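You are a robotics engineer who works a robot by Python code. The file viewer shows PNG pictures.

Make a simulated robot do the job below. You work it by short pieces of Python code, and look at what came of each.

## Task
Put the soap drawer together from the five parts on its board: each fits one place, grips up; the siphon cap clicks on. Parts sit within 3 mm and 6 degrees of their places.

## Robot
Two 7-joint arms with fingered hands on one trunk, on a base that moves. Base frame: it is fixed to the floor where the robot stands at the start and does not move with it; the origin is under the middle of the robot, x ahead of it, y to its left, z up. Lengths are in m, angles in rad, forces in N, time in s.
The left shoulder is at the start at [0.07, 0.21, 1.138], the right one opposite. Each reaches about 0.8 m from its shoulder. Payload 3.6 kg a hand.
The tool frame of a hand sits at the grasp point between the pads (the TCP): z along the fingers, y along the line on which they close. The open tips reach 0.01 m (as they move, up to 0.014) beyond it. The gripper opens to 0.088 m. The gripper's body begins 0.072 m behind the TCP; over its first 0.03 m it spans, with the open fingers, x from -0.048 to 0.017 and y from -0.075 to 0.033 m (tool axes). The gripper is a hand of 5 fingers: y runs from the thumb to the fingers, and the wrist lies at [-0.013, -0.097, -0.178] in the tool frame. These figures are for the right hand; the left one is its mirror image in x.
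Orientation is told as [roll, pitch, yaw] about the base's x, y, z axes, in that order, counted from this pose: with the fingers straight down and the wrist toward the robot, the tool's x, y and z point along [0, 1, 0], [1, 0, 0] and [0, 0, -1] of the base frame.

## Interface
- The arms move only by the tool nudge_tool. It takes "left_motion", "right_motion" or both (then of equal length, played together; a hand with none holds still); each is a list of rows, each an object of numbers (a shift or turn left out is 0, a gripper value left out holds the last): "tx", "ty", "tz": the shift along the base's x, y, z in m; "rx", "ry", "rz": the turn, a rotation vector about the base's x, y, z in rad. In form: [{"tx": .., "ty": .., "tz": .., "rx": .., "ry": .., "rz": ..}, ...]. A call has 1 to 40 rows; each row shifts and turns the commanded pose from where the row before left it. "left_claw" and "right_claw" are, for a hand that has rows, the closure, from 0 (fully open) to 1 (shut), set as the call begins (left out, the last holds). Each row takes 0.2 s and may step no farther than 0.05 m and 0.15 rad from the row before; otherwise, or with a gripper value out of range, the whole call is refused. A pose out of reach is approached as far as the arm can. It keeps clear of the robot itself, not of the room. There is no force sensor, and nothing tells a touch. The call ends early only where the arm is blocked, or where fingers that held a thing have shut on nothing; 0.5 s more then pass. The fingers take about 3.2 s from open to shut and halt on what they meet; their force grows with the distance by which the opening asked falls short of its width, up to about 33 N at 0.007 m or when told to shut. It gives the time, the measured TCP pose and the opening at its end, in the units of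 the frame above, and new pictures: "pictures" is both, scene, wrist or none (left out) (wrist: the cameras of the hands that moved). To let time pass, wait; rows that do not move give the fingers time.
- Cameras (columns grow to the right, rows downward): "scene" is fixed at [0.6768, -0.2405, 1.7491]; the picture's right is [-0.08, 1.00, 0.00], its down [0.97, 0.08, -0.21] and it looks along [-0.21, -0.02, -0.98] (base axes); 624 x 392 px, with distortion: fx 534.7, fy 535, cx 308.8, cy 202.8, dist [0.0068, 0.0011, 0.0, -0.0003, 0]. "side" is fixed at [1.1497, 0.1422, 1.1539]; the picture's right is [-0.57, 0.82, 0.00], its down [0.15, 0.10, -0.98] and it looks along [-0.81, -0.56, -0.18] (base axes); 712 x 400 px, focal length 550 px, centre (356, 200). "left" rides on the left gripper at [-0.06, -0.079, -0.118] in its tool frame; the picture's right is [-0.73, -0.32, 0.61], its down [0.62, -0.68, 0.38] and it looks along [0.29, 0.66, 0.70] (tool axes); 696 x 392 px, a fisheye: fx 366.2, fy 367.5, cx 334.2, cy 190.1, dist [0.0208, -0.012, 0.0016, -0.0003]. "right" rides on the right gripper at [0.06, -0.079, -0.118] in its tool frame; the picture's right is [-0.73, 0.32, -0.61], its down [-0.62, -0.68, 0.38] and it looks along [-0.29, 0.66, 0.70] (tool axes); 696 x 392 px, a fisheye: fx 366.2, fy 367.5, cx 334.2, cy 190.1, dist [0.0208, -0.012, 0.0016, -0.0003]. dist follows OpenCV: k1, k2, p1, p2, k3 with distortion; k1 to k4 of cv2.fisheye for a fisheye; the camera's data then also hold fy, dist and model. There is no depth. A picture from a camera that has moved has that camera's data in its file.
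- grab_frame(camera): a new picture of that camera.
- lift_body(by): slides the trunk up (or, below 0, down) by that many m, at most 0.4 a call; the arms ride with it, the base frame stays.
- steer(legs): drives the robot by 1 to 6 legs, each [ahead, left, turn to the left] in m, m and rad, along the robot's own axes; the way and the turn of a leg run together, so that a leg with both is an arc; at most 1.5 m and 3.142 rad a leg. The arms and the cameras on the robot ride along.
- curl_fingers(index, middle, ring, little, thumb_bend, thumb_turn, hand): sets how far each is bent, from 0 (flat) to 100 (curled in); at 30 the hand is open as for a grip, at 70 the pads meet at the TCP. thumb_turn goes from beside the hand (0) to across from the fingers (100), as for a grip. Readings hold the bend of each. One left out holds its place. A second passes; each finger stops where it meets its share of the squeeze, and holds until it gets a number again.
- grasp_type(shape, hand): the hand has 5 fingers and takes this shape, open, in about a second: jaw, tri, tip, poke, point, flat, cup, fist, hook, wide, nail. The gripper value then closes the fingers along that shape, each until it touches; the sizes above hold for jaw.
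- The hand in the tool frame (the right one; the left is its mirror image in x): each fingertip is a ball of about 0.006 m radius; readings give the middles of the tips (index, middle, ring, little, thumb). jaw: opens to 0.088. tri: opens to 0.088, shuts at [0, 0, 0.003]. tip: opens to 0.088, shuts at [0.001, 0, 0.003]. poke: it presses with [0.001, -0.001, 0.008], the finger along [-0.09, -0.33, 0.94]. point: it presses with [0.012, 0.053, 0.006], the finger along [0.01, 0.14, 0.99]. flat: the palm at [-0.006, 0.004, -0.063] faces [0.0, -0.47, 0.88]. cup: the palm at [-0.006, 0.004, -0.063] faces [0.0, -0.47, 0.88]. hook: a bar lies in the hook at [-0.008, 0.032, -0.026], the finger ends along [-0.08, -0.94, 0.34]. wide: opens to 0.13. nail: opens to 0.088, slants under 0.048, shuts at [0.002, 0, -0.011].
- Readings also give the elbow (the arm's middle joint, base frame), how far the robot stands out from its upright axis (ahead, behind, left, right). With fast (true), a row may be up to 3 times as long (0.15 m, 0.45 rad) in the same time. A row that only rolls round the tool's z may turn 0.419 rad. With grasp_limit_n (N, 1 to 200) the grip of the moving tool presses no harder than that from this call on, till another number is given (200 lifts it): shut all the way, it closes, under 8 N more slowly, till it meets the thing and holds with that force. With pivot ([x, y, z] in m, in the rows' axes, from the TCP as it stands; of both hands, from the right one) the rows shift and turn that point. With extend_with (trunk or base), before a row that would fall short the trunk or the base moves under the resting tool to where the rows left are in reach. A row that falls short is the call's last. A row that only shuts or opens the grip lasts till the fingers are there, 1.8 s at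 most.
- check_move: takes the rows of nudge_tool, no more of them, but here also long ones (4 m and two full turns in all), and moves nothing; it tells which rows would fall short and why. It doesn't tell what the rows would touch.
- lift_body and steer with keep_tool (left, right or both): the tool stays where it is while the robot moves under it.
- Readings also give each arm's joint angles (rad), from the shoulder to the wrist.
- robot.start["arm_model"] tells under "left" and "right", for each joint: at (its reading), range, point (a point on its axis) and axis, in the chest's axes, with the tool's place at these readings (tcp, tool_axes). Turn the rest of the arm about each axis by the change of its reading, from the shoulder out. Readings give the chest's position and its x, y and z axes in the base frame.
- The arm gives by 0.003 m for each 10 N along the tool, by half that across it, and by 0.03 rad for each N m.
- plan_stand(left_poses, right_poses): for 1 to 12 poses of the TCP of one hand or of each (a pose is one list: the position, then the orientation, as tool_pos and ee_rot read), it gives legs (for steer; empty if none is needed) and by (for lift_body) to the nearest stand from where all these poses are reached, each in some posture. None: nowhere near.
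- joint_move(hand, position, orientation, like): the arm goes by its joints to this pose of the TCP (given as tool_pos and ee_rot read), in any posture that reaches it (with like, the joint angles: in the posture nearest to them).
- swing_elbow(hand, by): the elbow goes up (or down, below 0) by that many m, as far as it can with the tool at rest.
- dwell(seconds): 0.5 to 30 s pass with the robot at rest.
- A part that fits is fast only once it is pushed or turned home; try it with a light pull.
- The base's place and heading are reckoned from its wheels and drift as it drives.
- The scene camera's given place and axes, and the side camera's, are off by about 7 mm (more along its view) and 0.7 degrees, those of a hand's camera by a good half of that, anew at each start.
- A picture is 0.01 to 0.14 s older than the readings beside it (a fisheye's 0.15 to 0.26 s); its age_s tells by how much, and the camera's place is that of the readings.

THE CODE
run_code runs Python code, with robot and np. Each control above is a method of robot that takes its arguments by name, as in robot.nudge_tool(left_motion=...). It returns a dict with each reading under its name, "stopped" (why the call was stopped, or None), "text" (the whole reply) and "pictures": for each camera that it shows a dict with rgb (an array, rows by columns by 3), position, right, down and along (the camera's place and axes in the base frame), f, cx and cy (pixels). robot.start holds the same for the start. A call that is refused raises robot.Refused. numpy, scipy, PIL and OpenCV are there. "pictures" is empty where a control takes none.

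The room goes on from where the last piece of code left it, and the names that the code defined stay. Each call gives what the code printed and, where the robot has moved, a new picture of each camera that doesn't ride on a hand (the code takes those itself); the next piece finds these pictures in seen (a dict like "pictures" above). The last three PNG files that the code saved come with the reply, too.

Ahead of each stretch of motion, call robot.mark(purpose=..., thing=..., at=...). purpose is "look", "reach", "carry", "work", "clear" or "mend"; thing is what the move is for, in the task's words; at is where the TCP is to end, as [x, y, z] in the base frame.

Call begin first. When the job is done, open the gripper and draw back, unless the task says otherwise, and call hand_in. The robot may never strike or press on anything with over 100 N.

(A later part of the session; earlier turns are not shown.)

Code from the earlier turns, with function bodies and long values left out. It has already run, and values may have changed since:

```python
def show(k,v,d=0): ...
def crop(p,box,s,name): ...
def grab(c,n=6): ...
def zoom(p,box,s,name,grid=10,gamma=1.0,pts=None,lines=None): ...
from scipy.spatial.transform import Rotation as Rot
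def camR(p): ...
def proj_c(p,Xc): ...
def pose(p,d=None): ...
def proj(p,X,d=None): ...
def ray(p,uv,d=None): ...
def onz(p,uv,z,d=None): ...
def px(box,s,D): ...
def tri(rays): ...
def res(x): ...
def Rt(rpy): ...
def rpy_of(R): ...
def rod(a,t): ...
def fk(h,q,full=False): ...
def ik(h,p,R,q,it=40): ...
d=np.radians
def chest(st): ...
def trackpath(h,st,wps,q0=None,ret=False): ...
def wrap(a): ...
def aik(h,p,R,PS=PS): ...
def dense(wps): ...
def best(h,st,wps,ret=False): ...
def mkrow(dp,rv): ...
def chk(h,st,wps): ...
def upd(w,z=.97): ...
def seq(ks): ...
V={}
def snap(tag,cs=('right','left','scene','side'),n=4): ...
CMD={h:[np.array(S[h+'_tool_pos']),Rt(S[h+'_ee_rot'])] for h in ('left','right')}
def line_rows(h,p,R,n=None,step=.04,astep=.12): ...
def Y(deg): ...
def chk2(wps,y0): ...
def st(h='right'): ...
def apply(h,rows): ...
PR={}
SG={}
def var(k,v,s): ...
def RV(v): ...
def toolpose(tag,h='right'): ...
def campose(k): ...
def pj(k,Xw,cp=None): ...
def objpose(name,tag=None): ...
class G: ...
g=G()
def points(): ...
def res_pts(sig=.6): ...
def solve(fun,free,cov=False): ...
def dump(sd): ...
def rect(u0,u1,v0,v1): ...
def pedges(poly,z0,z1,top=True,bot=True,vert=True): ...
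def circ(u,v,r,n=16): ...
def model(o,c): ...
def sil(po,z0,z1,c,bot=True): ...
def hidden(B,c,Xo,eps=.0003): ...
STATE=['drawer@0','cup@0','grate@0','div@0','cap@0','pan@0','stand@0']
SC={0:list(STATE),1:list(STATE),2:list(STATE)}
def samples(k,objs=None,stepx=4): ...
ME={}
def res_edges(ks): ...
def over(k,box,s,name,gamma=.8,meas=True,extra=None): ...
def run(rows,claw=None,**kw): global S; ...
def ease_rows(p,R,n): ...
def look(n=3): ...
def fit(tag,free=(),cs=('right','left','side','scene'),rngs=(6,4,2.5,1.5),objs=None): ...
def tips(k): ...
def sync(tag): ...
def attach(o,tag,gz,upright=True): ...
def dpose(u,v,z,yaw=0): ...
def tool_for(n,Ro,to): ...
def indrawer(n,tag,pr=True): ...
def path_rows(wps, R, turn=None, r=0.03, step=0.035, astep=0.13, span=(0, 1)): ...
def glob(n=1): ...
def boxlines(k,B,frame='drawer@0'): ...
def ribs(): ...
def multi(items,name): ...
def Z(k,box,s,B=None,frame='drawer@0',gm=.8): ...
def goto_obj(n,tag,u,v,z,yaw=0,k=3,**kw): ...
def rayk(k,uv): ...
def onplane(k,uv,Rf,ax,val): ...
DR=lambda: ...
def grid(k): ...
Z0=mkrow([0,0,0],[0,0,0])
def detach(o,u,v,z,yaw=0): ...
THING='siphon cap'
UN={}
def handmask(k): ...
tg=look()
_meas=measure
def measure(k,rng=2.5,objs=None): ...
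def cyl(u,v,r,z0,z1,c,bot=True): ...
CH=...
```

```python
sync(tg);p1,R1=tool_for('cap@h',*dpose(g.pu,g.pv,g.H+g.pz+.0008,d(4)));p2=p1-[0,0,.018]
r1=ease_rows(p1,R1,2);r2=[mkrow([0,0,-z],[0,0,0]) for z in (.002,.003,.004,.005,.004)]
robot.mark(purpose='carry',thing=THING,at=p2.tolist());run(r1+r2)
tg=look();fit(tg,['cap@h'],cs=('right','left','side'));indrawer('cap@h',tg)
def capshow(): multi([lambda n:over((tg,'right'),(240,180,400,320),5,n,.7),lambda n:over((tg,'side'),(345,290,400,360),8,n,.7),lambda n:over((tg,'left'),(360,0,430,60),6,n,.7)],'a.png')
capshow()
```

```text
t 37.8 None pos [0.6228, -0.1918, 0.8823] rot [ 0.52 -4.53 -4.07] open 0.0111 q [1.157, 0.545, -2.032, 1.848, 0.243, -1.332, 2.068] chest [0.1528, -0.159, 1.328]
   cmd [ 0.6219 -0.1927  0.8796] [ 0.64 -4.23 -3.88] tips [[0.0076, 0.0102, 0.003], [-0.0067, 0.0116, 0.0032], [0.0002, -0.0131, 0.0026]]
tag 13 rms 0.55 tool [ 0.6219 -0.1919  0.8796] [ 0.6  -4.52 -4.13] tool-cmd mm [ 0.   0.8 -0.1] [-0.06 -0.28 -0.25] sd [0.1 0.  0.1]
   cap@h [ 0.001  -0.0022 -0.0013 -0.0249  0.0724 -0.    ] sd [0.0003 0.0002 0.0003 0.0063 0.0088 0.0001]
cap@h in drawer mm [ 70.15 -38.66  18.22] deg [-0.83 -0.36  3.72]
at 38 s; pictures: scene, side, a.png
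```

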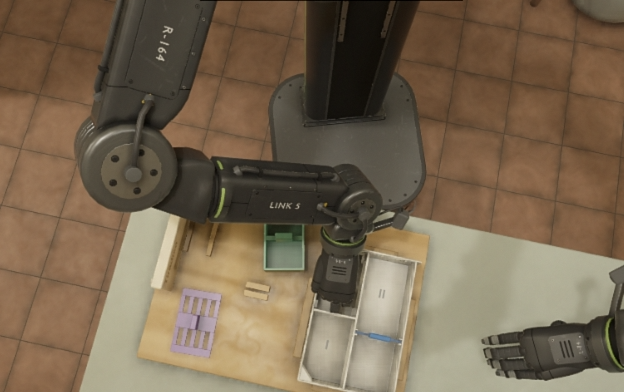

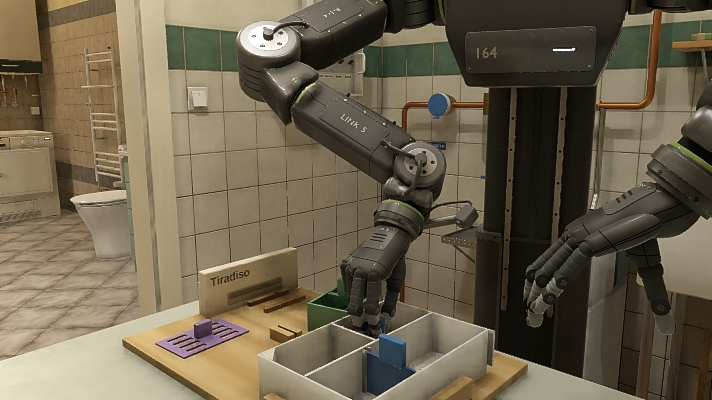

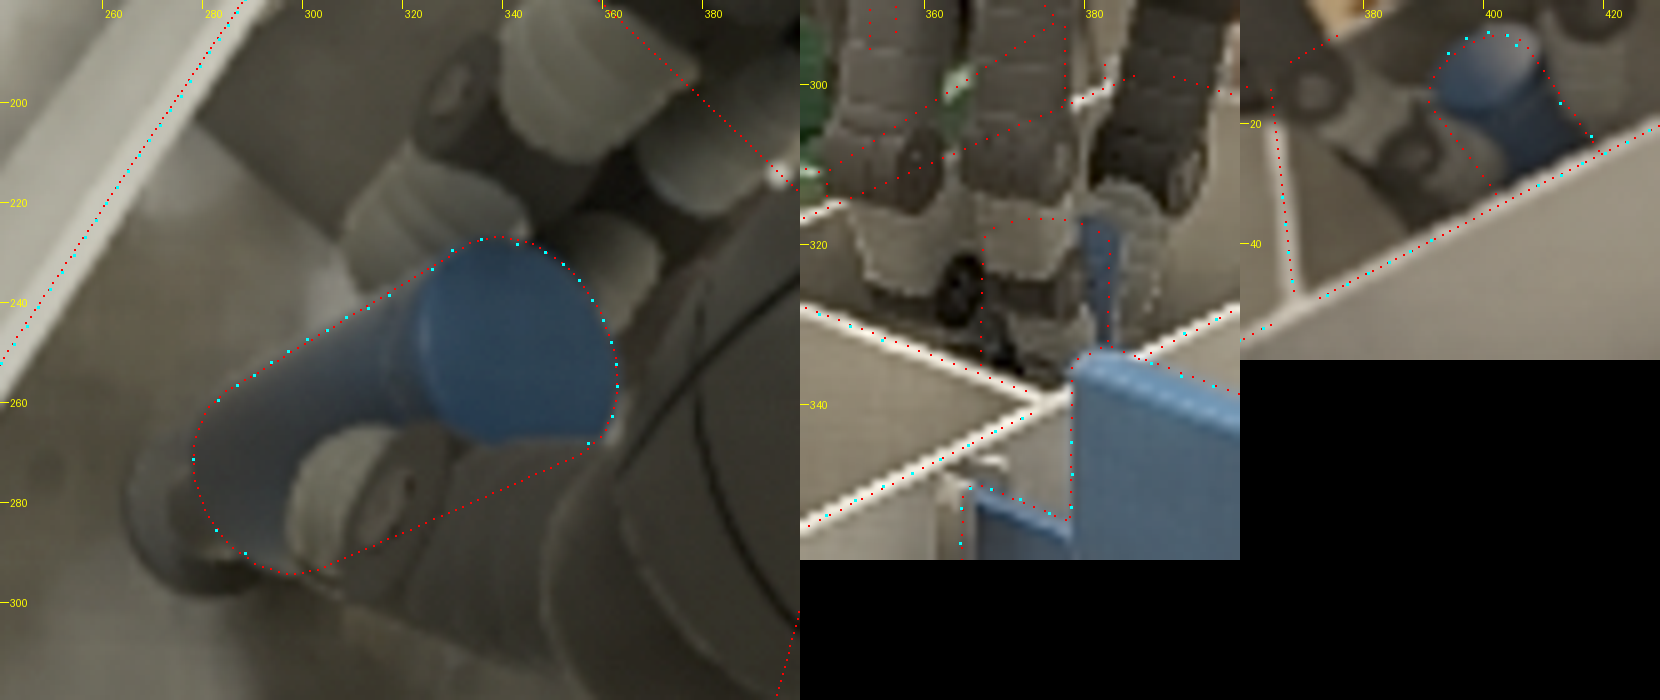

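```python
p=CMD['right'][0]-[0,0,.016]
robot.mark(purpose='work',thing=THING,at=p.tolist())
run([mkrow([0,0,-z],[0,0,0]) for z in (.002,.003,.003,.003,.002,.002,.001)],claw=1.0,grasp_limit_n=25)
tg=look();fit(tg,['cap@h'],cs=('right','left','side'));indrawer('cap@h',tg);capshow()
```

```text
t 39.9 None pos [0.623, -0.194, 0.867] rot [ 0.46 -4.64 -4.3 ] open 0.0091 q [1.126, 0.529, -2.032, 1.801, 0.218, -1.311, 2.077] chest [0.1512, -0.1612, 1.3275]
   cmd [ 0.6219 -0.1927  0.8636] [ 0.64 -4.23 -3.88] tips [[0.0127, 0.0059, 0.0019], [-0.0046, 0.0133, 0.0026], [-0.0023, -0.011, 0.0021]]
tag 14 rms 0.60 tool [ 0.6214 -0.194   0.8657] [ 0.64 -4.73 -4.11] tool-cmd mm [-0.5 -1.3  2.1] [-0.03 -0.5  -0.23] sd [0.1 0.  0.1]
   cap@h [ 0.0006  0.0007  0.0021 -0.009   0.1079  0.    ] sd [0.0002 0.0002 0.0002 0.0057 0.008  0.0001]
cap@h in drawer mm [ 68.09 -37.57   7.73] deg [0.12 1.46 3.78]
at 40 s; pictures: scene, side, a.png
```

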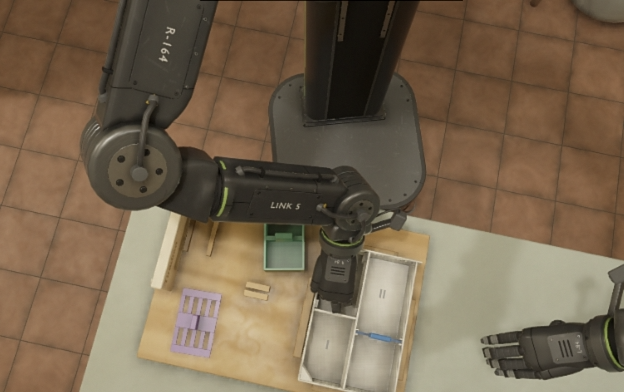

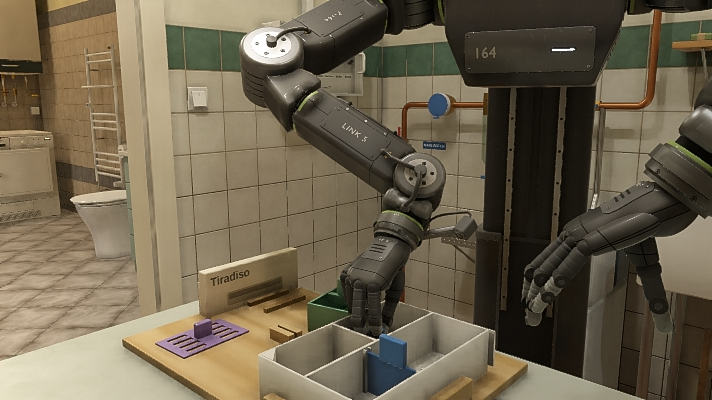

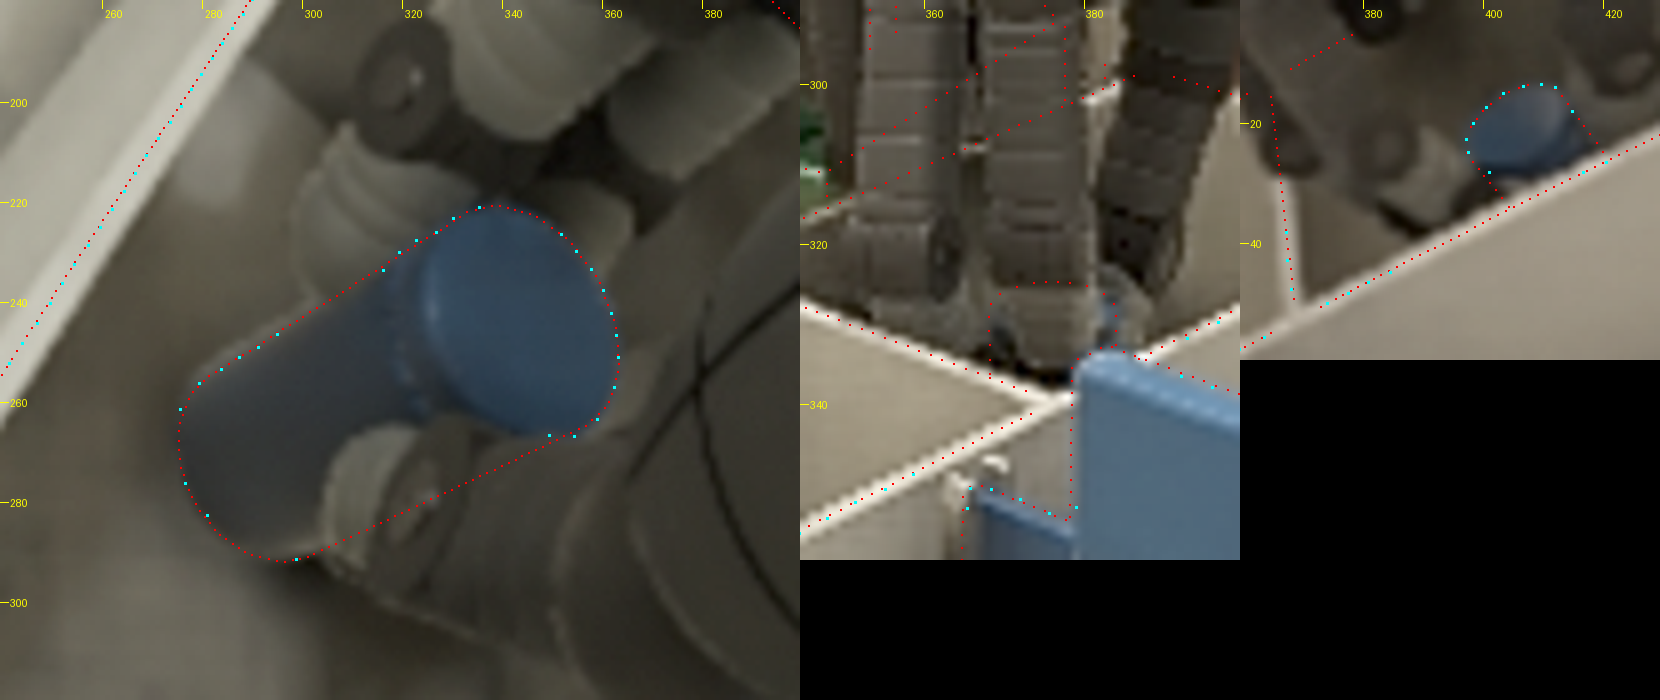

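```python
DN=['drawer@0']
def newdrawer(name,tags):
    var(name,PR[DN[0]],np.array([.002,.002,.0001,.0003,.0003,.02]))
    for L_ in [STATE]+[SC[t] for t in tags]: L_[0]=name
    DN[0]=name
def dpose(u,v,z,yaw=0):
    R,t=objpose(DN[0]);return R@RV([0,0,yaw]),R@[u,v,z]+t
def indrawer(n,tag,pr=True):
    R,t=objpose(SC[tag][0]);Ro,to=objpose(n,tag);p=R.T@(to-t);e=np.degrees(Rot.from_matrix(R.T@Ro).as_euler('xyz'))
    if pr: print(n,'in drawer mm',(p*1e3).round(2),'deg',e.round(2))
    return p,e
print(PR['drawer@0'])
newdrawer('drawer@1',[13,14])
for t_ in (13,14): fit(t_,['cap@h','drawer@1','div@p']);indrawer('cap@h',t_)
for t_ in (12,13,14): print(V[t_,'right']['S']['robot x, y, heading'],toolpose(t_,'left')[1])
over((tg,'right'),(100,60,520,392),3.5,'a.png',.6)
a=np.abs(V[13,'scene']['rgb'].astype(int)-V[14,'scene']['rgb']).clip(0,60)*4;zoom(a.astype(np.uint8),(130,160,450,392),3,'b.png',0)
```

```text
[ 0.5588 -0.1467 -0.     -0.     -0.0002 -0.1371]
tag 13 rms 0.52 tool [ 0.6227 -0.1919  0.8796] [ 0.43 -4.49 -4.16] tool-cmd mm [ 0.9  0.8 -0. ] [-0.22 -0.24 -0.3 ] sd [0.1 0.1 0.1]
   cap@h [ 0.0012 -0.0022 -0.0014 -0.0245  0.0724 -0.    ] sd [0.0003 0.0002 0.0003 0.0063 0.0088 0.0001]
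   drawer@1 [ 0.5597 -0.1466  0.0001 -0.0001 -0.0003 -0.1384] sd [0.0001 0.0002 0.0001 0.0003 0.0003 0.0011]
   div@p [ 0.6933 -0.1319  0.0044 -0.032  -0.013  -0.1719] sd [0.0002 0.0001 0.0001 0.0023 0.0026 0.0035]
cap@h in drawer mm [ 70.29 -38.74  18.08] deg [-0.97 -0.32  3.75]
tag 14 rms 0.56 tool [ 0.622  -0.1931  0.8659] [ 0.44 -4.65 -4.34] tool-cmd mm [ 0.1 -0.4  2.2] [-0.23 -0.4  -0.47] sd [0.1 0.1 0.1]
   cap@h [ 0.0009  0.0005  0.0018 -0.0044  0.1194 -0.    ] sd [0.0002 0.0002 0.0002 0.0058 0.0083 0.0001]
   drawer@1 [ 0.5597 -0.1455  0.     -0.0001 -0.0002 -0.1416] sd [0.0001 0.0002 0.0001 0.0003 0.0003 0.0011]
   div@p [ 0.6934 -0.1313  0.0044 -0.0328 -0.0154 -0.1749] sd [0.0002 0.0002 0.0001 0.0026 0.0027 0.0037]
cap@h in drawer mm [ 68.   -37.72   7.58] deg [0.19 2.2  3.81]
[0.1462, -0.1592, 0.172] [0.6766 0.0619 0.9702]
[0.1462, -0.1592, 0.172] [0.6772 0.0614 0.9698]
[0.1462, -0.1593, 0.172] [0.6768 0.0606 0.9705]
at 40 s; pictures: a.png, b.png
```

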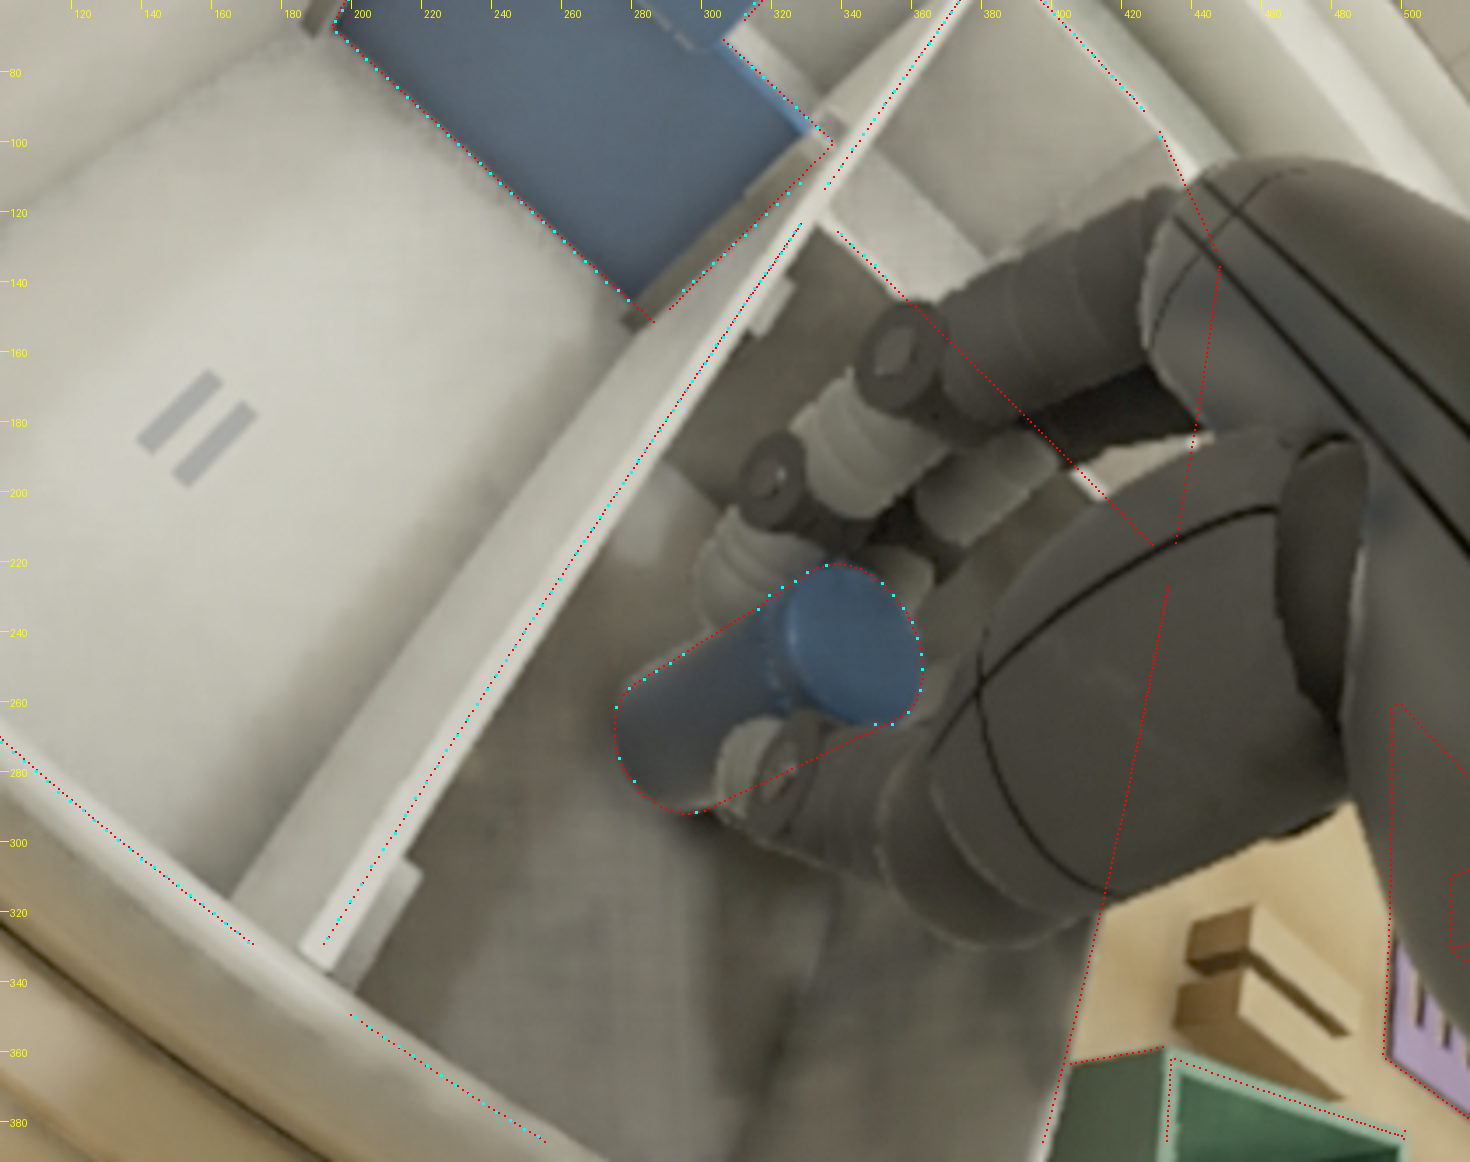

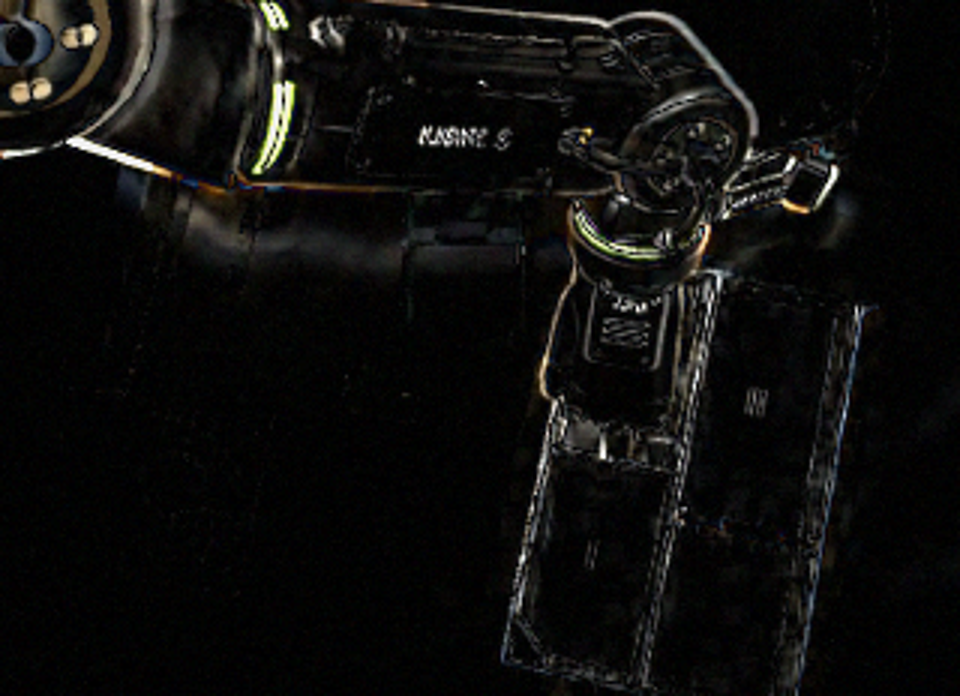

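```python
def Zc(k,box,s,B=None,frame='drawer@0'):
    def f(n):
        a=V[k]['rgb'].astype(float);sub=a[box[1]:box[3],box[0]:box[2]];lo,hi=np.percentile(sub,[.5,99.5])
        zoom(np.clip((a-lo)/(hi-lo)*255,0,255).astype(np.uint8),box,s,n,10,1,lines=boxlines(k,B,frame) if B else None)
    return f
col=[(circ(g.pu,g.pv,.009),.0042,.0062),(circ(g.pu,g.pv,.0048,12),.0062,.0062)]
multi([Zc((12,'right'),(235,268,285,315),14),Zc((12,'right'),(235,268,285,315),14,col)],'a.png')
multi([Zc((11,'right'),(238,255,288,302),14),Zc((11,'right'),(238,255,288,302),14,col)],'b.png')
multi([Zc((14,'right'),(260,240,320,305),12),Zc((14,'right'),(260,240,320,305),12,col,'drawer@1')],'c.png')
```

```text
at 40 s; pictures: a.png, b.png, c.png
```

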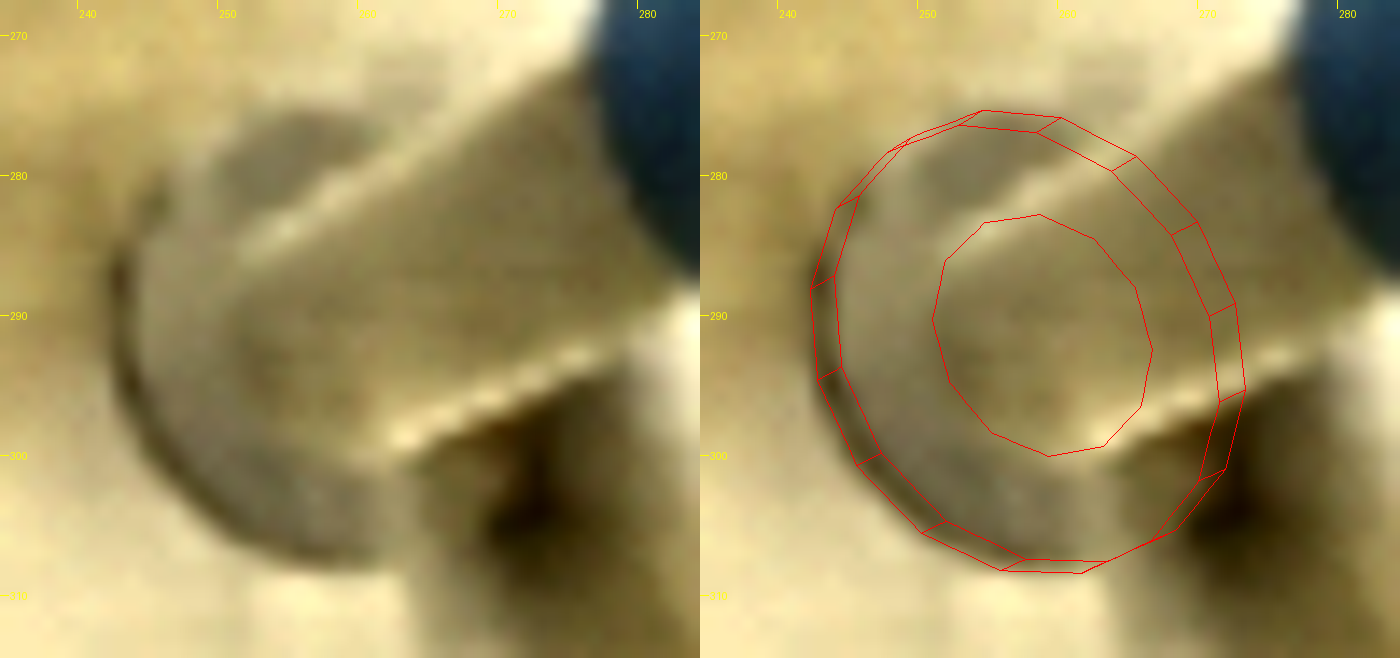

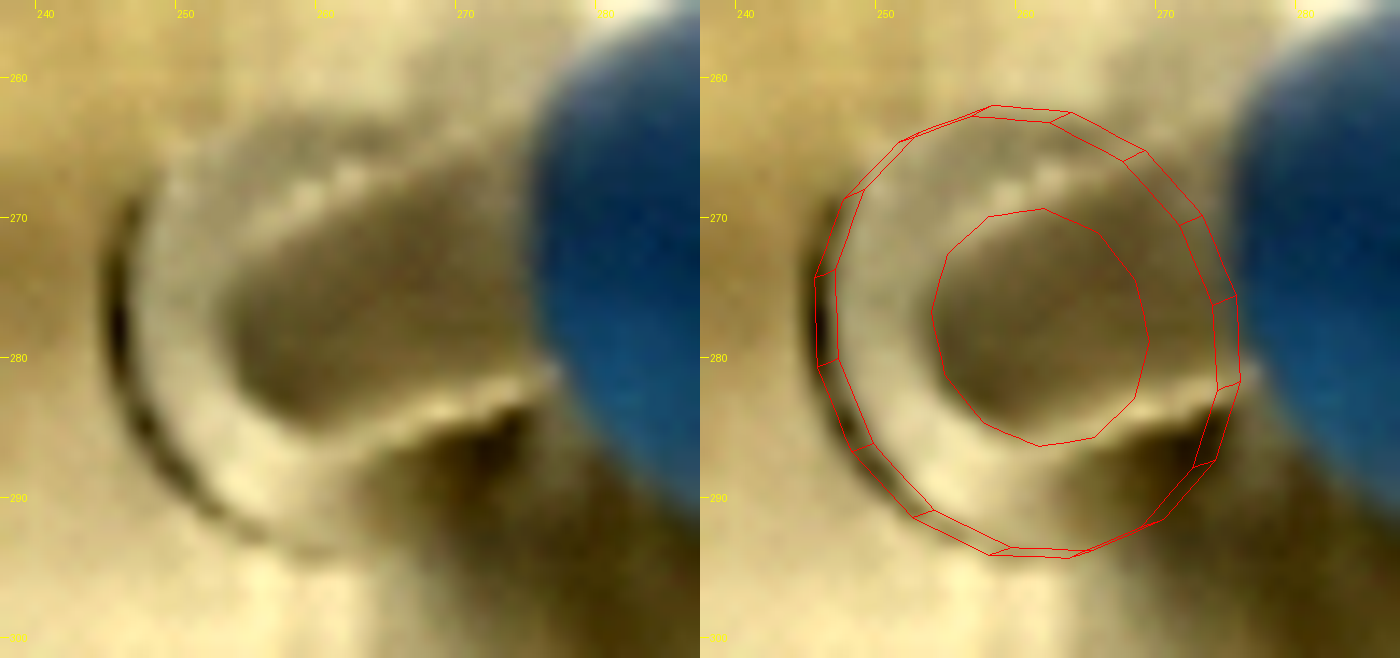

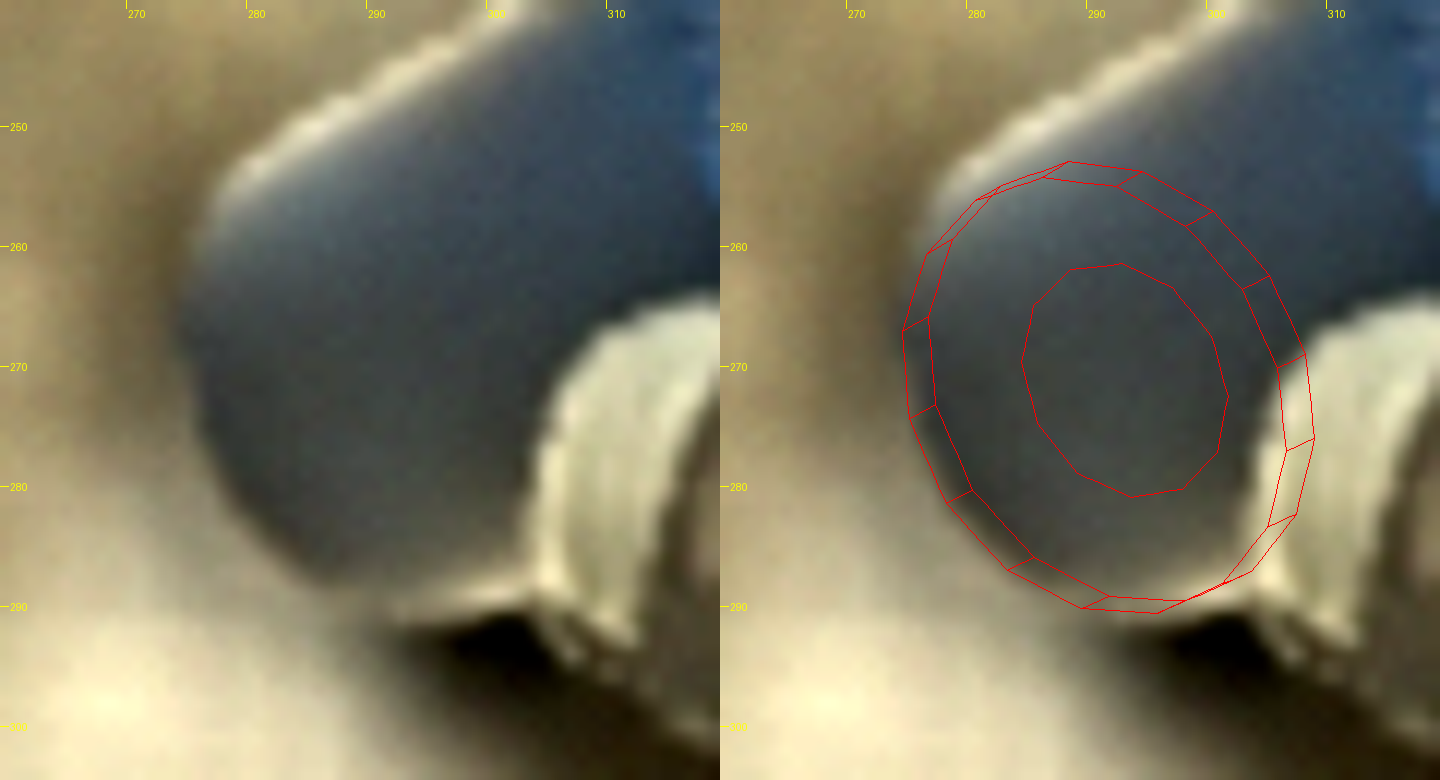

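```python
p=CMD['right'][0]-[0,0,.004]
robot.mark(purpose='work',thing=THING,at=p.tolist())
run([mkrow([0,0,-z],[0,0,0]) for z in (.0015,.0015,.001)])
tg=look();fit(tg,['cap@h','drawer@1']);indrawer('cap@h',tg);capshow()
```

```text
t 41.2 None pos [0.625, -0.1932, 0.863] rot [ 0.46 -4.64 -4.3 ] open 0.0059 q [1.119, 0.525, -2.032, 1.789, 0.211, -1.307, 2.077] chest [0.1533, -0.1611, 1.3273]
   cmd [ 0.6219 -0.1927  0.8596] [ 0.64 -4.23 -3.88] tips [[0.0078, 0.0079, 0.0029], [-0.0113, 0.0041, -0.0005], [0.0156, 0.0073, -0.0066]]
tag 15 rms 0.59 tool [ 0.6252 -0.1933  0.8621] [ 0.38 -4.76 -4.35] tool-cmd mm [ 3.3 -0.7  2.4] [-0.29 -0.5  -0.49] sd [0.1 0.1 0.1]
   cap@h [ 0.0015 -0.0034 -0.0036  0.0382  0.1007 -0.    ] sd [0.0003 0.0003 0.0006 0.0146 0.0158 0.0001]
   drawer@1 [ 0.5591 -0.1448  0.0003 -0.0001 -0.0006 -0.1465] sd [0.0001 0.0001 0.0001 0.0003 0.0003 0.0011]
cap@h in drawer mm [ 73.89 -40.46  -1.83] deg [2.57 1.05 4.2 ]
at 41 s; pictures: scene, side, a.png
```

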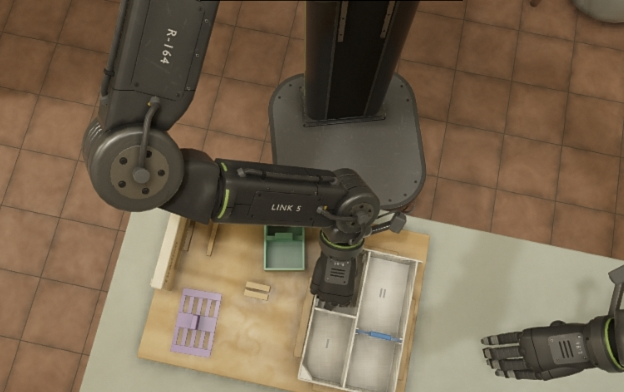

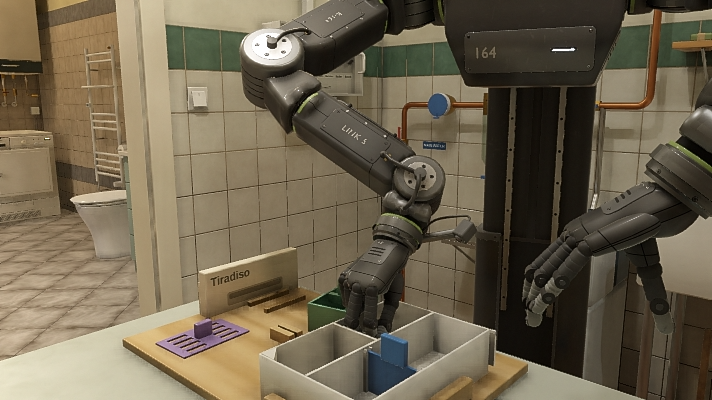

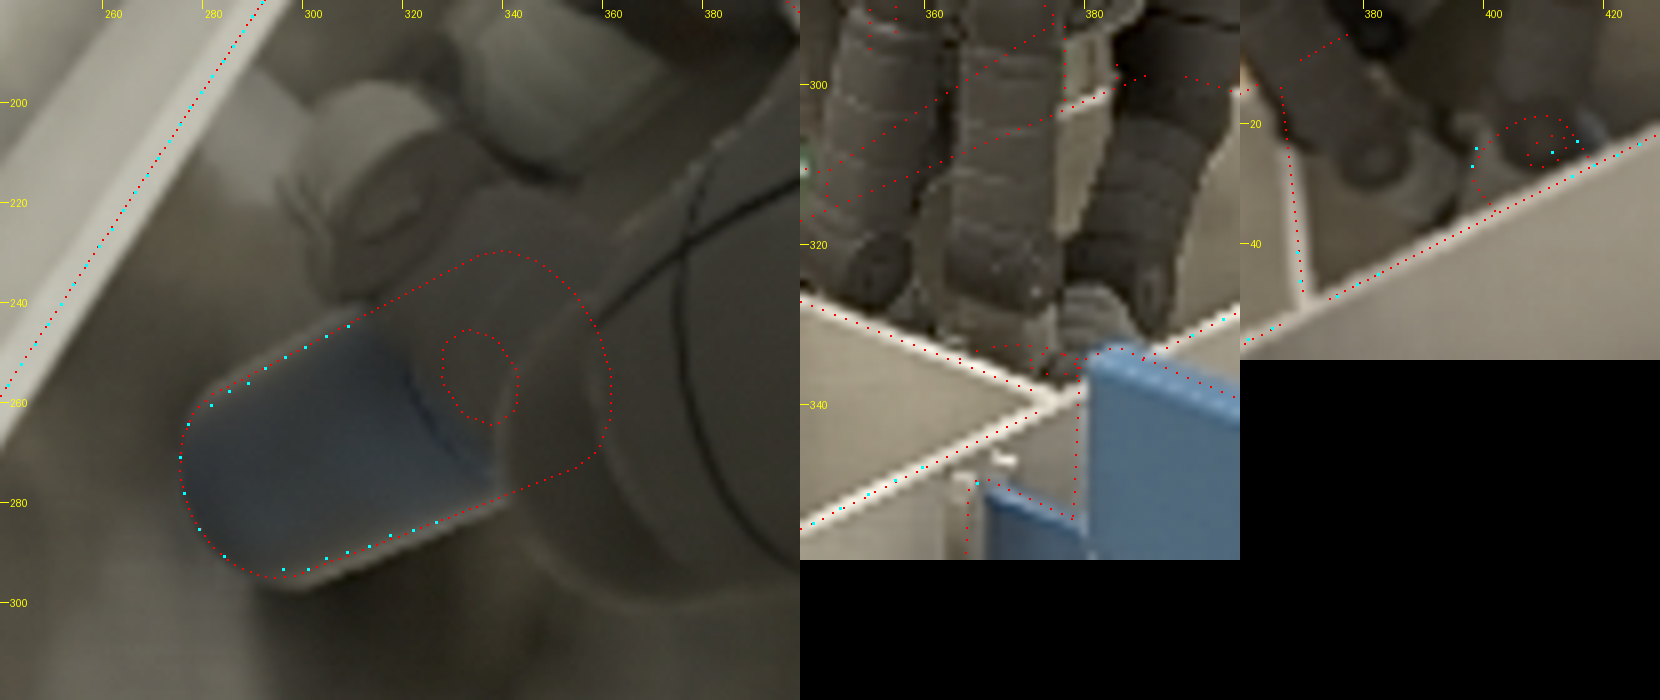

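```python
p=CMD['right'][0]+[-.0005,0,.008]
robot.mark(purpose='mend',thing=THING,at=p.tolist())
run([mkrow([-.0005,0,.003],[0,0,0]),Z0,Z0,Z0,mkrow([0,0,.002],[0,0,0]),mkrow([0,0,.003],[0,0,0])],claw=.68,grasp_limit_n=10)
detach('cap',g.pu,g.pv,.007);SG['cap@p'][5]=1e-4
UN['cap@p','right']=[];UN['cap@p','left']=[[(392,5),(422,5),(422,26),(396,30)]]
tg=look();UN['cap@p','right']=UN['cap@h','right'];fit(tg,['cap@p','drawer@1','div@p']);indrawer('cap@p',tg);capshow()
```

```text
t 43.3 None pos [0.6205, -0.1899, 0.8688] rot [ 0.52 -4.64 -4.07] open 0.0291 q [1.122, 0.531, -2.028, 1.812, 0.215, -1.319, 2.073] chest [0.1512, -0.1586, 1.3271]
   cmd [ 0.6214 -0.1927  0.8676] [ 0.64 -4.23 -3.88] tips [[0.007, 0.0198, 0.0037], [-0.0073, 0.0223, 0.0034], [0.0, -0.0207, 0.0021]]
tag 16 rms 0.68 tool [ 0.6194 -0.1903  0.8668] [ 0.43 -4.59 -4.08] tool-cmd mm [-2.   2.4 -0.8] [-0.23 -0.34 -0.22] sd [0.1 0.1 0.1]
   cap@p [ 0.6228 -0.1913  0.0067  0.0003  0.03   -0.1371] sd [0.0003 0.0002 0.0002 0.0058 0.0094 0.0001]
   drawer@1 [ 0.5603 -0.1438  0.     -0.0001 -0.0002 -0.1379] sd [0.0001 0.0002 0.0001 0.0003 0.0003 0.0011]
   div@p [ 0.6943 -0.129   0.0043 -0.0275 -0.0163 -0.1593] sd [0.0002 0.0002 0.0001 0.0025 0.0028 0.0036]
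cap@p in drawer mm [ 68.43 -38.38   6.7 ] deg [0.02 1.73 0.05]
at 43 s; pictures: scene, side, a.png
```

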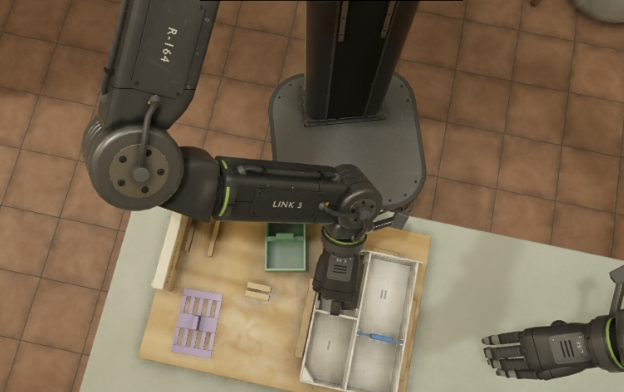

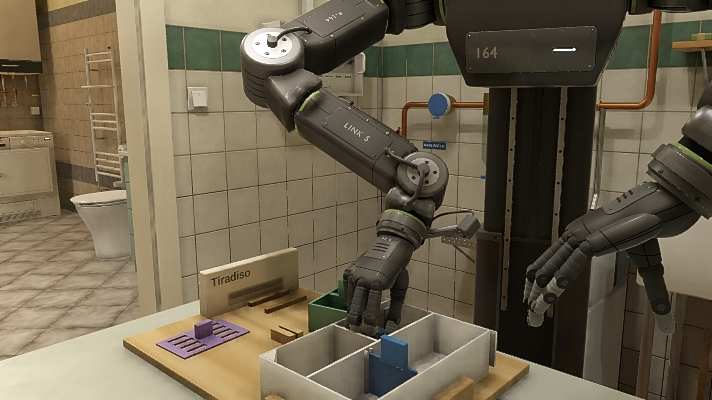

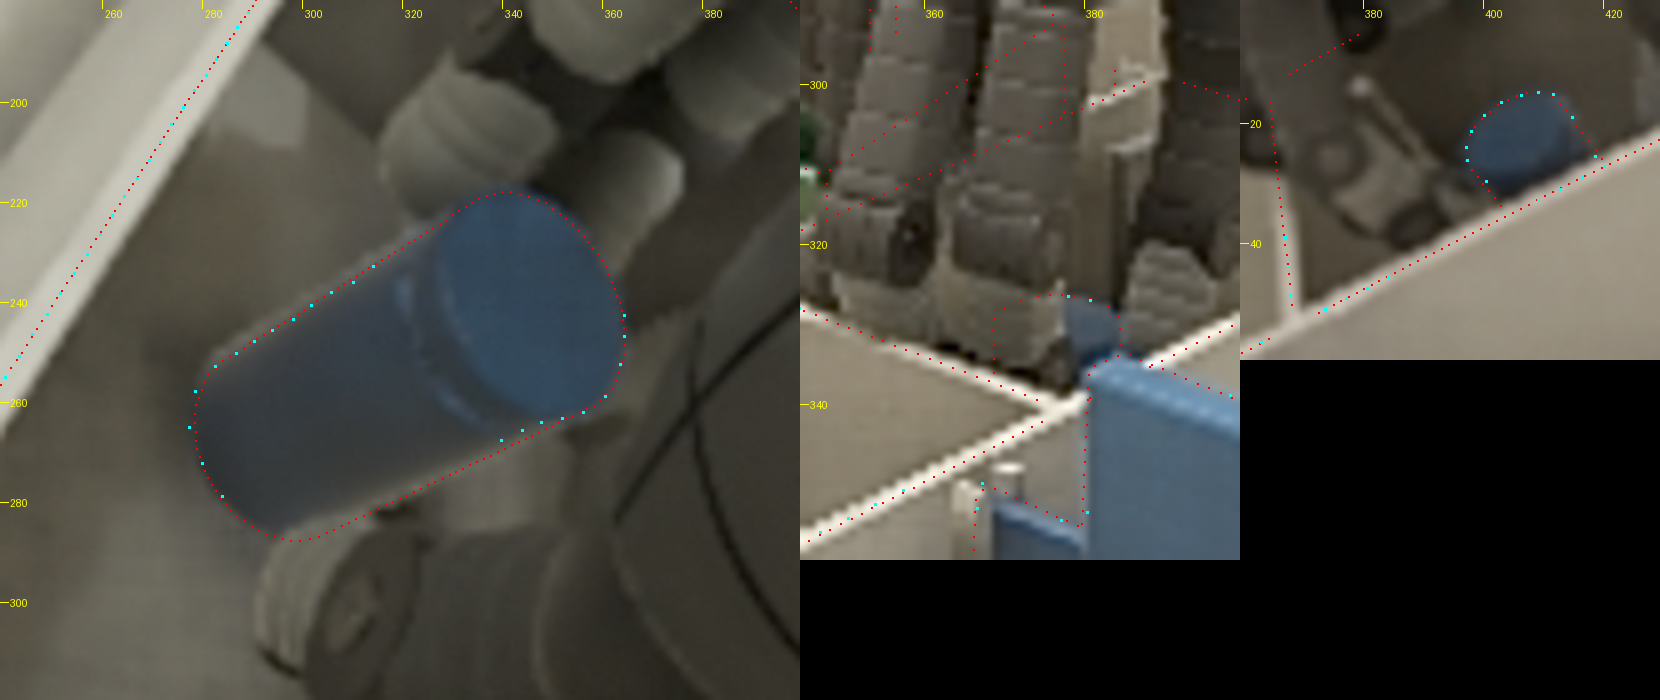

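```python
def renew(o,new,tags,sig=[.003,.003,.0001,.0003,.0003,.03]):
    old=[n for n in STATE if n.startswith(o+'@')][0];var(new,PR[old],np.array(sig))
    for L_ in [STATE]+[SC[t] for t in tags]: L_[L_.index(old)]=new
for o in('cup','grate','pan'): renew(o,o+'@1',[tg])
SG['drawer@1'][:2]=.004
fit(tg,['cap@p','drawer@1','div@p','cup@1','grate@1','pan@1'],rngs=(6,4,2.5,1.5));indrawer('cap@p',tg)
for o in('drawer','cup','grate','pan'): print(o,PR[o+'@1']-PR[o+'@0'])
over((tg,'side'),(115,235,510,400),4,'b.png');over((tg,'scene'),(135,170,435,392),5,'c.png')
```

```text
tag 16 rms 0.54 tool [ 0.6194 -0.1902  0.8668] [ 0.43 -4.59 -4.09] tool-cmd mm [-1.9  2.4 -0.8] [-0.23 -0.34 -0.23] sd [0.1 0.1 0.1]
   cap@p [ 0.6229 -0.1913  0.0067  0.0011  0.0326 -0.1371] sd [0.0002 0.0002 0.0002 0.0058 0.0087 0.0001]
   drawer@1 [ 0.5604 -0.1438  0.     -0.0001 -0.0002 -0.1379] sd [0.0001 0.0002 0.0001 0.0003 0.0003 0.0011]
   div@p [ 0.6943 -0.129   0.0044 -0.0274 -0.0159 -0.1606] sd [0.0002 0.0002 0.0001 0.0025 0.0028 0.0037]
   cup@1 [ 0.5481 -0.2873 -0.     -0.0001 -0.      3.2223] sd [0.0002 0.0002 0.0001 0.0003 0.0003 0.0064]
   grate@1 [ 0.6926 -0.4229 -0.0002 -0.     -0.     -0.0877] sd [0.0001 0.0001 0.0001 0.0003 0.0003 0.0048]
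   pan@1 [ 0.5559 -0.4664  0.0002 -0.     -0.0001 -1.7112] sd [0.0002 0.0002 0.0001 0.0003 0.0003 0.0028]
cap@p in drawer mm [ 68.48 -38.43   6.63] deg [0.07 1.88 0.05]
drawer [ 0.0015  0.0029  0.     -0.     -0.     -0.0008]
cup [ 0.0005  0.0019 -0.0001 -0.      0.      0.0052]
grate [ 0.0004  0.0018 -0.     -0.     -0.     -0.0032]
pan [ 0.0007  0.0023  0.0001 -0.     -0.     -0.0014]
at 43 s; pictures: b.png, c.png
```

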